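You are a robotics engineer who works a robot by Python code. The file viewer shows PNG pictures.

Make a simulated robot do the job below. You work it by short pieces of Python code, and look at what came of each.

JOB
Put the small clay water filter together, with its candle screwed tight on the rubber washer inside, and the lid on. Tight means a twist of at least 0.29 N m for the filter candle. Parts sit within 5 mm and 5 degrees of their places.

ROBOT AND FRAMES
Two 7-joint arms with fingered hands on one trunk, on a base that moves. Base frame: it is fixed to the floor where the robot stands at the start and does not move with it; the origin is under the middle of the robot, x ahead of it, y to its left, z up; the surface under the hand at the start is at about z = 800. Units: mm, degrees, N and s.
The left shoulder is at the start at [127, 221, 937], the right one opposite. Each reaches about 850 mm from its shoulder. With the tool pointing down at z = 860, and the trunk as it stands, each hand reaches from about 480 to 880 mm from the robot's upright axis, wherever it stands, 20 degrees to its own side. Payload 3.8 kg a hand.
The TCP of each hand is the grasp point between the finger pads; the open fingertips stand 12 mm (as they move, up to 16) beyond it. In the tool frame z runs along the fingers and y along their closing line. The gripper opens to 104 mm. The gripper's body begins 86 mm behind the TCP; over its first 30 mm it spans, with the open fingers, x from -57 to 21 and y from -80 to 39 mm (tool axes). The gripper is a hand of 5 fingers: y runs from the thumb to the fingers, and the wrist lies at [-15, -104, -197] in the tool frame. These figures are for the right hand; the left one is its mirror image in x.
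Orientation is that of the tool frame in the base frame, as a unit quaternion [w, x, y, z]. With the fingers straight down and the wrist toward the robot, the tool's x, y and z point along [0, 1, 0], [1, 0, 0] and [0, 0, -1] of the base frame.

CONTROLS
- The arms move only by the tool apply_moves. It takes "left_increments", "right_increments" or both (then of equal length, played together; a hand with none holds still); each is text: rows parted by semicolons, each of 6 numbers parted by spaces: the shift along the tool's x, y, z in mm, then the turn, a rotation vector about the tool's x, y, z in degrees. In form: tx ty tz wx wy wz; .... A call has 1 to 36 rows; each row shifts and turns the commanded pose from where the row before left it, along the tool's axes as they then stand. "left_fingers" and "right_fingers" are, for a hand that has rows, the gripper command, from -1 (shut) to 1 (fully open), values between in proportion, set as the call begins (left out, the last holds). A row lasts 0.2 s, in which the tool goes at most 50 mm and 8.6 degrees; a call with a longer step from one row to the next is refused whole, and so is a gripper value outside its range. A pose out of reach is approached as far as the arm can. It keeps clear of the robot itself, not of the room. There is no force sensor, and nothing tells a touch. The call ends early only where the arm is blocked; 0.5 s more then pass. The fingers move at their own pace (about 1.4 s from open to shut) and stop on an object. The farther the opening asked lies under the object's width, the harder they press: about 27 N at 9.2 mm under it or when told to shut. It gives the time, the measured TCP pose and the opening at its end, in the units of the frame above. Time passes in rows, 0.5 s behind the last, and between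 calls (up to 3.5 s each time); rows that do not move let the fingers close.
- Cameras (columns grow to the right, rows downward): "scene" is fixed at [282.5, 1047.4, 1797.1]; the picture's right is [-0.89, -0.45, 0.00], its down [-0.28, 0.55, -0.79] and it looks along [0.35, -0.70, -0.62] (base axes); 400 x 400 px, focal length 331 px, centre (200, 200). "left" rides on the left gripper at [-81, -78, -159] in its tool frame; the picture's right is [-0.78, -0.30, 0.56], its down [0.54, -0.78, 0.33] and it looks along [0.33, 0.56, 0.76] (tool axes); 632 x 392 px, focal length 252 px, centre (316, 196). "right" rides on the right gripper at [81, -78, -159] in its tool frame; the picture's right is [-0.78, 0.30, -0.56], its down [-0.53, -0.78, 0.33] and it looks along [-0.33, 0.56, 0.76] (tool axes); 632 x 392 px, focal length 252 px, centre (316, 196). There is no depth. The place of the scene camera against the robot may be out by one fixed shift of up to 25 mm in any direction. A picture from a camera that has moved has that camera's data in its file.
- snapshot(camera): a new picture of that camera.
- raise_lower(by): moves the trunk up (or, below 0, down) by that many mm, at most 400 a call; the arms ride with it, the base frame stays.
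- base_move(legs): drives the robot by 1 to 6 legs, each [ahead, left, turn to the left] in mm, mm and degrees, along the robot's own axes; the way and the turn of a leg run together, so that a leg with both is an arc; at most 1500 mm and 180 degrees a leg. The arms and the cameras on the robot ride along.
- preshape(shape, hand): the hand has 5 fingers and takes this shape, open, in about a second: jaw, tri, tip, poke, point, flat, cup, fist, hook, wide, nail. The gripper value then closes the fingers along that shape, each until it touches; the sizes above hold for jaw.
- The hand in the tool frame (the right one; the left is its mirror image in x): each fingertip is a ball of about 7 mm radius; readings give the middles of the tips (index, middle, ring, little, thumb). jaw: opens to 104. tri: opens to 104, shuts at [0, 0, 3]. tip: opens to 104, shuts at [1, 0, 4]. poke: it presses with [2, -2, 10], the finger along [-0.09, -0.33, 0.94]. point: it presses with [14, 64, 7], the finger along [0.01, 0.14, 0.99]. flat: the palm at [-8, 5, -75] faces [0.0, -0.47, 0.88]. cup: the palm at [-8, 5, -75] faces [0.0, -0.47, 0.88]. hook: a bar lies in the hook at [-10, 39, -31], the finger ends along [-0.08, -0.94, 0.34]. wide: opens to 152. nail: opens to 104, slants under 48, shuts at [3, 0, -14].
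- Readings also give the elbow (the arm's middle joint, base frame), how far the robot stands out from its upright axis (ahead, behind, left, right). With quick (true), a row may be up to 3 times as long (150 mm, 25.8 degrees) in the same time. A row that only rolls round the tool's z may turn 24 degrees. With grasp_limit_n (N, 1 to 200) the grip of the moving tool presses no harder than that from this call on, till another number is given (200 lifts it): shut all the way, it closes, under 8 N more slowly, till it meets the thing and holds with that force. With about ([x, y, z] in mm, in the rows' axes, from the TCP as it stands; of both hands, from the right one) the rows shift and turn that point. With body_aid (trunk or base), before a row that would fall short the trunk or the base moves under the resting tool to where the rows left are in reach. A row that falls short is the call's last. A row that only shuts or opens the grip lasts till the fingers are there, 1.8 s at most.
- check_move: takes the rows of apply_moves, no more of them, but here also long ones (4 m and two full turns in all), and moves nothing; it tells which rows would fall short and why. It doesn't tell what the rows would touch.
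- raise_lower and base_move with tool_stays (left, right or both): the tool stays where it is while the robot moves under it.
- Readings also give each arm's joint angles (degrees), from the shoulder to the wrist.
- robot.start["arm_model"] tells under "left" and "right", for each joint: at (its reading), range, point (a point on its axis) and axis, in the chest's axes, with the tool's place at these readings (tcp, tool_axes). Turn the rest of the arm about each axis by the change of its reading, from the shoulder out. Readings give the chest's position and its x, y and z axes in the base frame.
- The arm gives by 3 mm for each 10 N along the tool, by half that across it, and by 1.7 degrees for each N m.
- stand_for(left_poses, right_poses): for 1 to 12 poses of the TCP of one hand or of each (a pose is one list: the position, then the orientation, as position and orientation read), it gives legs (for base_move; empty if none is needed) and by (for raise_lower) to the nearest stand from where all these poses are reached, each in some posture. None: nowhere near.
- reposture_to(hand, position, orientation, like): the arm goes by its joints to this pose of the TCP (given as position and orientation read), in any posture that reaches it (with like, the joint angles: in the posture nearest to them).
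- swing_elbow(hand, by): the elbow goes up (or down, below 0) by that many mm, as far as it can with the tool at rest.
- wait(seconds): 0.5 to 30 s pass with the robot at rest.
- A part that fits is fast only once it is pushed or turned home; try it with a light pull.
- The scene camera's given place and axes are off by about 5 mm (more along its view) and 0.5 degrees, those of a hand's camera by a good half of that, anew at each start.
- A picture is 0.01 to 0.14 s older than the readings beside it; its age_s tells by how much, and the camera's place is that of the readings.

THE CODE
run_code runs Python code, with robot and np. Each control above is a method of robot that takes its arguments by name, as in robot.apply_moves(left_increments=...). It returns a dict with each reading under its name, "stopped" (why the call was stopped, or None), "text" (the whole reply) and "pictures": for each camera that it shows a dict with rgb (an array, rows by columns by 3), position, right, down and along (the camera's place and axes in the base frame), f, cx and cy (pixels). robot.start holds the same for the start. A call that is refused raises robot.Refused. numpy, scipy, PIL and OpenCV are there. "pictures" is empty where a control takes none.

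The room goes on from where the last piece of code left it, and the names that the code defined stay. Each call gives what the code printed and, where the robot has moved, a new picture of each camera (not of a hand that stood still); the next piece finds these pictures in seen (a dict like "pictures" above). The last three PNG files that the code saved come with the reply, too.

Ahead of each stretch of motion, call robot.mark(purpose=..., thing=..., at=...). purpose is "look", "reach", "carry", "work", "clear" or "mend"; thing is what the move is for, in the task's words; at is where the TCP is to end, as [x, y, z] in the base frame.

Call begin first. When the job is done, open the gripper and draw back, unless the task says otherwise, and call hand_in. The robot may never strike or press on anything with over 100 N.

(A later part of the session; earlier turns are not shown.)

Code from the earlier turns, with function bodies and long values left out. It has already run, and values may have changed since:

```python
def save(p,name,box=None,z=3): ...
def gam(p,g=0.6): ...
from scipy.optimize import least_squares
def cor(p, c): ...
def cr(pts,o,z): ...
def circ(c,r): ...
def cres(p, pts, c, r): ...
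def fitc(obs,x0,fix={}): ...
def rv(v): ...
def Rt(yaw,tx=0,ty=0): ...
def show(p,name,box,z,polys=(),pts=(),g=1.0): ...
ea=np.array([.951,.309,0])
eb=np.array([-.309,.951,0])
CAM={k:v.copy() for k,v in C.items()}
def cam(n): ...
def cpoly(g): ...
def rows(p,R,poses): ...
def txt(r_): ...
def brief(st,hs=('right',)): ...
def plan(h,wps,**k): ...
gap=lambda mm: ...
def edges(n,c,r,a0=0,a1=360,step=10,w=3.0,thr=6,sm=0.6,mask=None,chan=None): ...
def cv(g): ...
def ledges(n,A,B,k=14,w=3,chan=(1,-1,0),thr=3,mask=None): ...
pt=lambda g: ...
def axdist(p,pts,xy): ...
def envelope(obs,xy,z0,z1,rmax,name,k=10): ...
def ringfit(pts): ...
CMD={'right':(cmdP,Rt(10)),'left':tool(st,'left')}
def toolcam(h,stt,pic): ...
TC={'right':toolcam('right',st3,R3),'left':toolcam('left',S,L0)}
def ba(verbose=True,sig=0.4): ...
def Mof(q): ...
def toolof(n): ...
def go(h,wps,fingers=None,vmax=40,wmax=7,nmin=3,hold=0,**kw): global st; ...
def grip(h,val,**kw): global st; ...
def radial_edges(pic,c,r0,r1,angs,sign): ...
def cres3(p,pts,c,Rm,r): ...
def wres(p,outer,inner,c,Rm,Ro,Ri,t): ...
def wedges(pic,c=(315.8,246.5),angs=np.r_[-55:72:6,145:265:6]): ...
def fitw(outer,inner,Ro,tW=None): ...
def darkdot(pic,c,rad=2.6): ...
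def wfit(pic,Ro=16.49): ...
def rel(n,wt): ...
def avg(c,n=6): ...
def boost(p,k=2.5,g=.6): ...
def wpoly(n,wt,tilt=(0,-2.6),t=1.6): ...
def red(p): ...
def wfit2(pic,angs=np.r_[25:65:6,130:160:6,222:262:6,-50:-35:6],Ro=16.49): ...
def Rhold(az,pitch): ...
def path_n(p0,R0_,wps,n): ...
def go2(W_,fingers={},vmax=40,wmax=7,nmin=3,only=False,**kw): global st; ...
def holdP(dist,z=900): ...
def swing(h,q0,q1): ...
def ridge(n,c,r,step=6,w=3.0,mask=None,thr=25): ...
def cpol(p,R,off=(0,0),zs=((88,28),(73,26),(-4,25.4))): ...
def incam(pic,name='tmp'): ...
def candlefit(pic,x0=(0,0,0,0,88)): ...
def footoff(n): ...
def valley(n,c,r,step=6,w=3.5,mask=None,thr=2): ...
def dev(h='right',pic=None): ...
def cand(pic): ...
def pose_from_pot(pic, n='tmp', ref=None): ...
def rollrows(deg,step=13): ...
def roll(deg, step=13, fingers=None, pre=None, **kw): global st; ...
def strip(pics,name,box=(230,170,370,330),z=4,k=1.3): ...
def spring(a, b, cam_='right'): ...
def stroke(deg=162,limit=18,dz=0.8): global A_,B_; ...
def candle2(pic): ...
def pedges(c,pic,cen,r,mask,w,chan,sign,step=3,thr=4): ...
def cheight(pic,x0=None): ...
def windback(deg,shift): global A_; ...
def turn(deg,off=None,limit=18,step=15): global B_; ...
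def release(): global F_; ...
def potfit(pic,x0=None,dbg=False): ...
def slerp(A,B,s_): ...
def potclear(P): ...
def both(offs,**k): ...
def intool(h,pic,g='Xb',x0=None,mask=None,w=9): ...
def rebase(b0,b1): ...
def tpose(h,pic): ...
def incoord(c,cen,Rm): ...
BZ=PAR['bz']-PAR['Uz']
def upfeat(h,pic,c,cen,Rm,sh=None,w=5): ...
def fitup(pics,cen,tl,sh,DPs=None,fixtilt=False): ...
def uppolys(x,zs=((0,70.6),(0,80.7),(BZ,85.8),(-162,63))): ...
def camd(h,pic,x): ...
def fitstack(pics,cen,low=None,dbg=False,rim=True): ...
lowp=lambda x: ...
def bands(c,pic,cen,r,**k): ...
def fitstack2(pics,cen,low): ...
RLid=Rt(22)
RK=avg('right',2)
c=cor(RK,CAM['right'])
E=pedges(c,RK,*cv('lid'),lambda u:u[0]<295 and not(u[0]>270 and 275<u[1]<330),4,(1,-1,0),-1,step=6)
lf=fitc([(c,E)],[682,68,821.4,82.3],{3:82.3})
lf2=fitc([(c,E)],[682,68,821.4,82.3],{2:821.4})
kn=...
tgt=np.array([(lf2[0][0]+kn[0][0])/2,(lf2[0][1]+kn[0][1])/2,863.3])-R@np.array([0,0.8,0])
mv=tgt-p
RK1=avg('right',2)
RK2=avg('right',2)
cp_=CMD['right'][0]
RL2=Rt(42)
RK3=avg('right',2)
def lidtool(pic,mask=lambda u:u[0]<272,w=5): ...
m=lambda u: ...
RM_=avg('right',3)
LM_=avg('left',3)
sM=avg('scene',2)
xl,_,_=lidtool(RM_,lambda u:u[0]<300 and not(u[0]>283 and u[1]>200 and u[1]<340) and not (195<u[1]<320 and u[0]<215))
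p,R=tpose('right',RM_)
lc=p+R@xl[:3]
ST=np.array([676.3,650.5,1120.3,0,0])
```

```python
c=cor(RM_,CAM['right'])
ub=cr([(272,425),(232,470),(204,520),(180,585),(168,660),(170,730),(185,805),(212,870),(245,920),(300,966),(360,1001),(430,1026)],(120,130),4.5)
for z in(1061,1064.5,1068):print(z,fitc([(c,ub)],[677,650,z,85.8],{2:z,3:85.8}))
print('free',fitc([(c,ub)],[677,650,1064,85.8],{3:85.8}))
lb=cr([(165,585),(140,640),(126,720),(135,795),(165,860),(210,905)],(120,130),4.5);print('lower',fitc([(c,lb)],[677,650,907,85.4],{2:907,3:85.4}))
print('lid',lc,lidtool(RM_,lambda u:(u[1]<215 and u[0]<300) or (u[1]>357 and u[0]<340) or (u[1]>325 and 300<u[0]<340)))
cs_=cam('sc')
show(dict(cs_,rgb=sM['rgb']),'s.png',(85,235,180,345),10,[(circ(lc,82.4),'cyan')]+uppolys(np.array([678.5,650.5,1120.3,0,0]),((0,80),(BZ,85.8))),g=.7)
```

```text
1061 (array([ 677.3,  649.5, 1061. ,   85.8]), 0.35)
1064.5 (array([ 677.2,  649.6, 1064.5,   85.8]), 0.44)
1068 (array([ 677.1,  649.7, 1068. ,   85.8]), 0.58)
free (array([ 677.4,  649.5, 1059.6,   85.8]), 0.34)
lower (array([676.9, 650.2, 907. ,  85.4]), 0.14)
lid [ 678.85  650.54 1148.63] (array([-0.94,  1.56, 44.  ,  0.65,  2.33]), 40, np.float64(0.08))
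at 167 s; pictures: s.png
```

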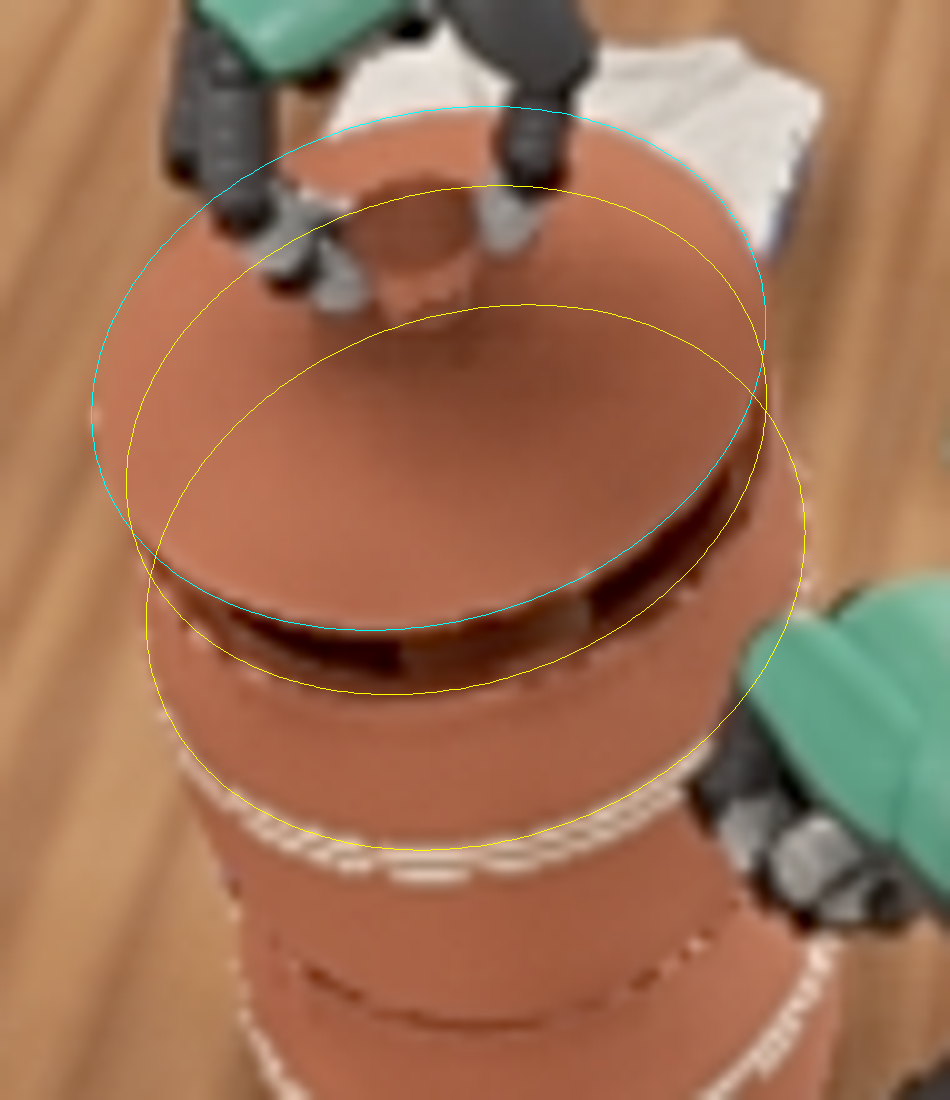

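```python
cp_,cR_=CMD['right'];Rn=cR_@rv([-.4,-1.9,0]);piv=xl[:3]
base=cp_+(cR_-Rn)@piv+[-1.5,-.9,0]
go('right',[(base+[0,0,-11],Rn),(base+[0,0,-28],Rn)],vmax=4)
RN=avg('right',2);dev('right',RN);sN=avg('scene',2);LN=avg('left',2)
xl2,_,_=lidtool(RN,lambda u:(u[1]<215 and u[0]<300) or (u[1]>357 and u[0]<340) or (u[1]>325 and 300<u[0]<340));p,R=tpose('right',RN);print(xl2,p+R@xl2[:3],(R@rv([*xl2[3:],0]))[:,2]*57.3)
save(gam(sN,.7),'s.png',(85,235,180,375),8);save(gam(LN,.8),'l.png',(220,70,440,240),5)
```

```text
t 169.1 stopped None
right [ 674.6  650.1 1163.8] y [0.74 0.67 0.01] z [ 0.03 -0.02 -1.  ] gap 22.3 q [99.4, 14.0, -95.0, 60.9, 81.0, -57.8, 26.9] elbow [434.3, 289.9, 1347.5]
  tips [[8.0, 19.2, 4.7], [-9.1, 18.5, 5.2], [-24.7, -4.9, -65.8], [-36.6, -5.4, -71.5], [-0.1, -20.5, 3.4]]
  cmd [ 674.8   650.98 1163.93]
spread [0. 0. 0.] 3.605449576982692
dev [-0.2  -0.88 -0.13] [ 0.24  0.09 -0.16] [-0.05 -1.17  0.3 ] [ 0.1   0.03 -0.21]
spread [0. 0. 0.] 0.3983552083333333
spread [0. 0. 0.] 6.7241870640661325
[-0.01  1.26 44.13  0.37  1.9 ] [ 676.88  649.83 1120.14] [ -0.01   0.13 -57.3 ]
at 169 s; pictures: scene, right, s.png, l.png
```

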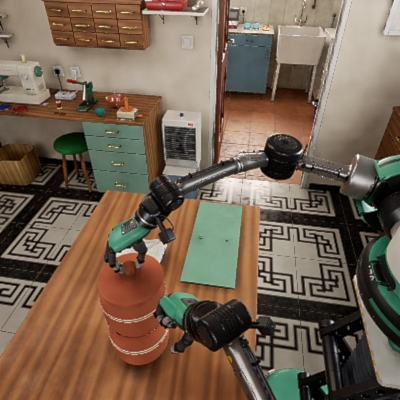

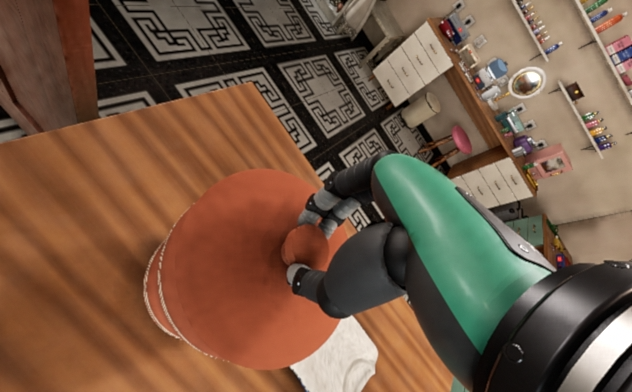

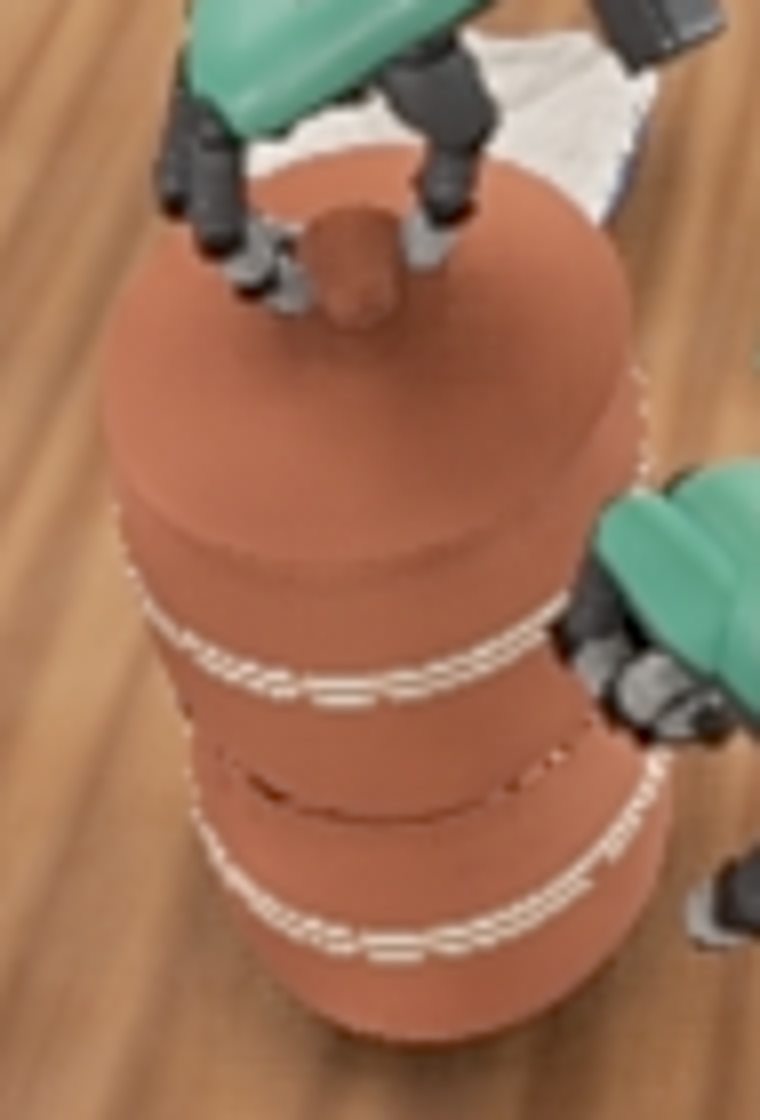

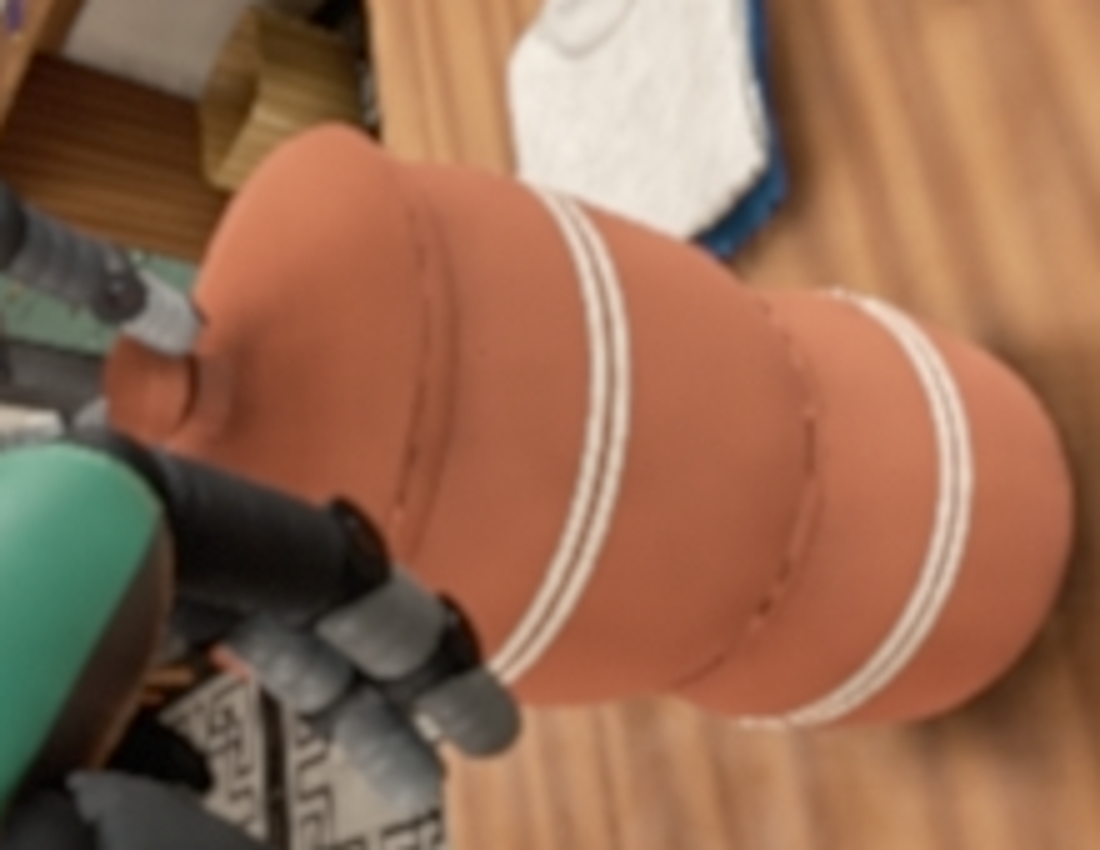

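```python
cp_,cR_=CMD['right']
robot.mark(purpose="work",thing="lid",at=[float(v) for v in cp_+[0,0,-2]])
go('right',[(cp_+[0,0,-5],cR_)],vmax=2.5,nmin=2)
RO=avg('right',2);dev('right',RO)
xl3,_,_=lidtool(RO,lambda u:(u[1]<215 and u[0]<300) or (u[1]>357 and u[0]<340) or (u[1]>325 and 300<u[0]<340));p,R=tpose('right',RO);print(xl3,p+R@xl3[:3],(R@rv([*xl3[3:],0]))[:,2]*57.3)
```

```text
t 170.1 stopped None
right [ 674.5  650.1 1163.3] y [0.75 0.67 0.01] z [ 0.03 -0.01 -1.  ] gap 22.8 q [99.3, 14.2, -94.9, 61.2, 80.7, -57.5, 27.2] elbow [433.7, 288.7, 1348.1]
  tips [[8.0, 19.2, 4.7], [-9.2, 18.7, 3.7], [-24.7, -4.9, -65.8], [-36.6, -5.4, -71.5], [-1.3, -21.1, 2.5]]
  cmd [ 674.8   650.98 1158.93]
spread [0. 0. 0.] 5.261673340222165
dev [-0.3  -0.88  4.37] [ 0.5  0.1 -0.3] [ 0.24 -0.44  4.55] [ 0.4  -0.12 -0.29]
[-0.26  1.16 43.56  0.49  1.77] [ 677.35  650.54 1119.97] [  0.13   0.24 -57.3 ]
at 170 s; pictures: scene
```

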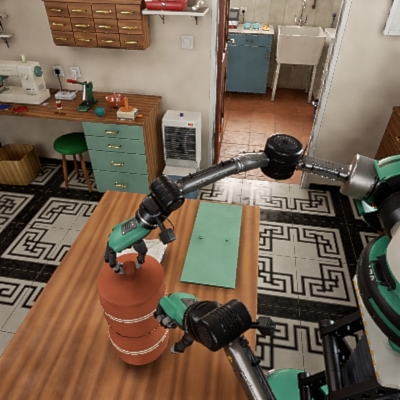

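```python
cp_,cR_=CMD['right'];end=cp_-ea*170-eb*150+[0,0,70]
robot.mark(purpose="clear",thing="lid",at=[float(v) for v in end])
go('right',[(cp_+[0,0,4],cR_)],vmax=3,nmin=2,fingers=gap(70))
go('right',[(cp_+[0,0,48],cR_),(cp_-ea*70-eb*60+[0,0,72],Rt(36)),(end,Rt(30))],vmax=28,fingers=1)
RZ=avg('right',3);LZ=avg('left',3);sZ=avg('scene',3)
save(gam(sZ,.7),'s.png',(85,235,180,375),8);save(gam(LZ,.8),'l.png',(220,70,440,240),5);save(gam(RZ,.8),'r.png',(0,0,330,300),3.5)
```

```text
t 172.7 stopped None
right [ 673.4  649.8 1164.2] y [0.75 0.67 0.01] z [ 0.03 -0.02 -1.  ] gap 69.7 q [99.3, 14.3, -94.8, 61.5, 80.6, -57.9, 27.2] elbow [431.8, 287.3, 1349.8]
  tips [[8.1, 42.5, 4.1], [-9.2, 42.1, 4.2], [-24.9, -7.4, -54.6], [-35.1, -8.2, -62.1], [0.2, -42.5, 3.8]]
  cmd [ 674.8   650.98 1162.93]
t 176.5 stopped None
right [ 558.9  455.9 1228.2] y [ 0.87  0.5  -0.  ] z [-0. -0. -1.] gap 99.4 q [113.2, 56.5, -94.4, 116.1, 79.3, -72.8, 50.6] elbow [379.4, 79.3, 1377.9]
  tips [[8.7, 59.0, 3.6], [-8.2, 58.9, 4.2], [-24.9, -7.4, -54.6], [-35.1, -8.2, -62.1], [-0.1, -58.4, 2.4]]
  cmd [ 559.48  455.8  1228.93]
spread [0. 0. 0.] 5.638467812786764
spread [0. 0. 0.] 1.7466653615076486
spread [0. 0. 0.] 0.5363044668221825
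at 176 s; pictures: scene, right, s.png, l.png, r.png
```

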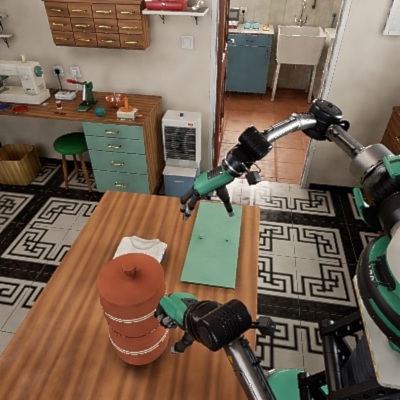

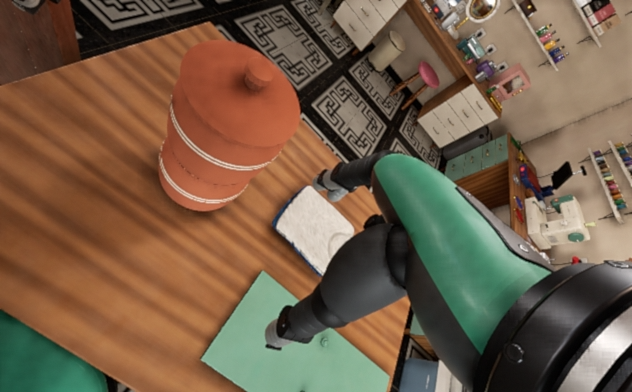

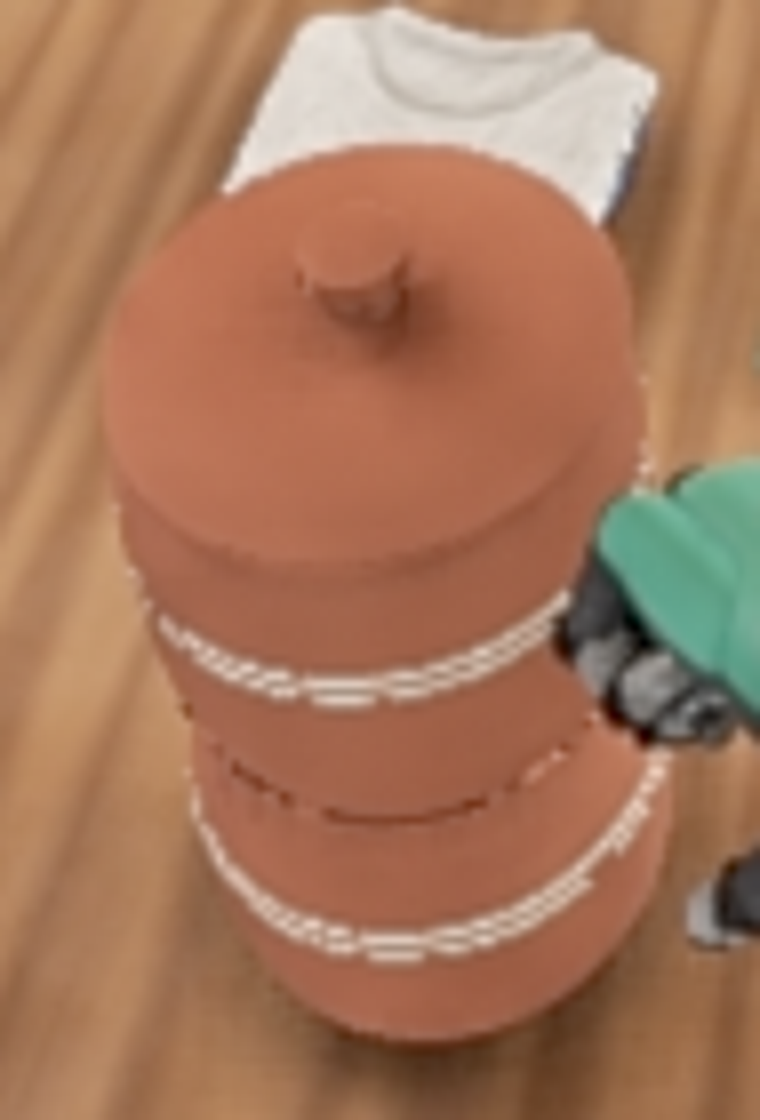

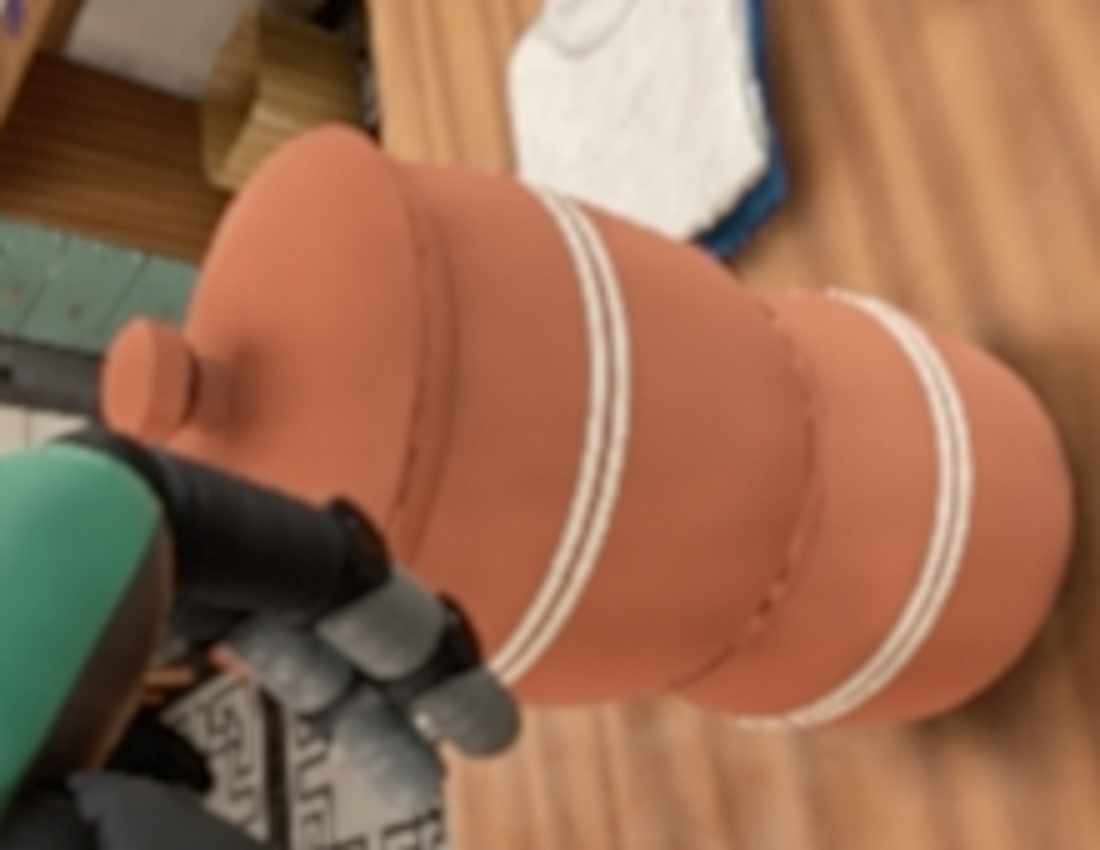

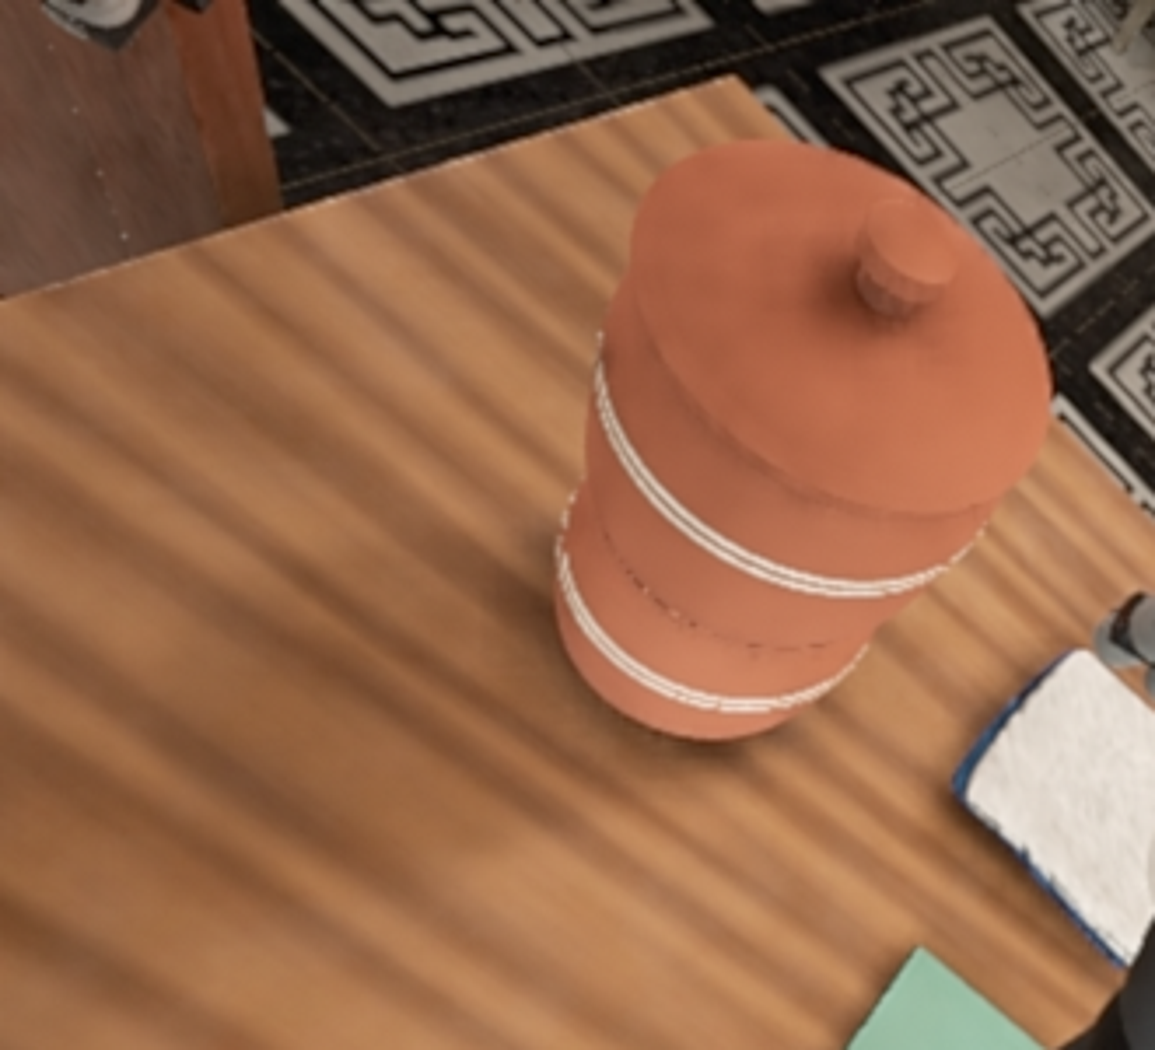

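Request:
hand_in()

```text
Handed in.
```

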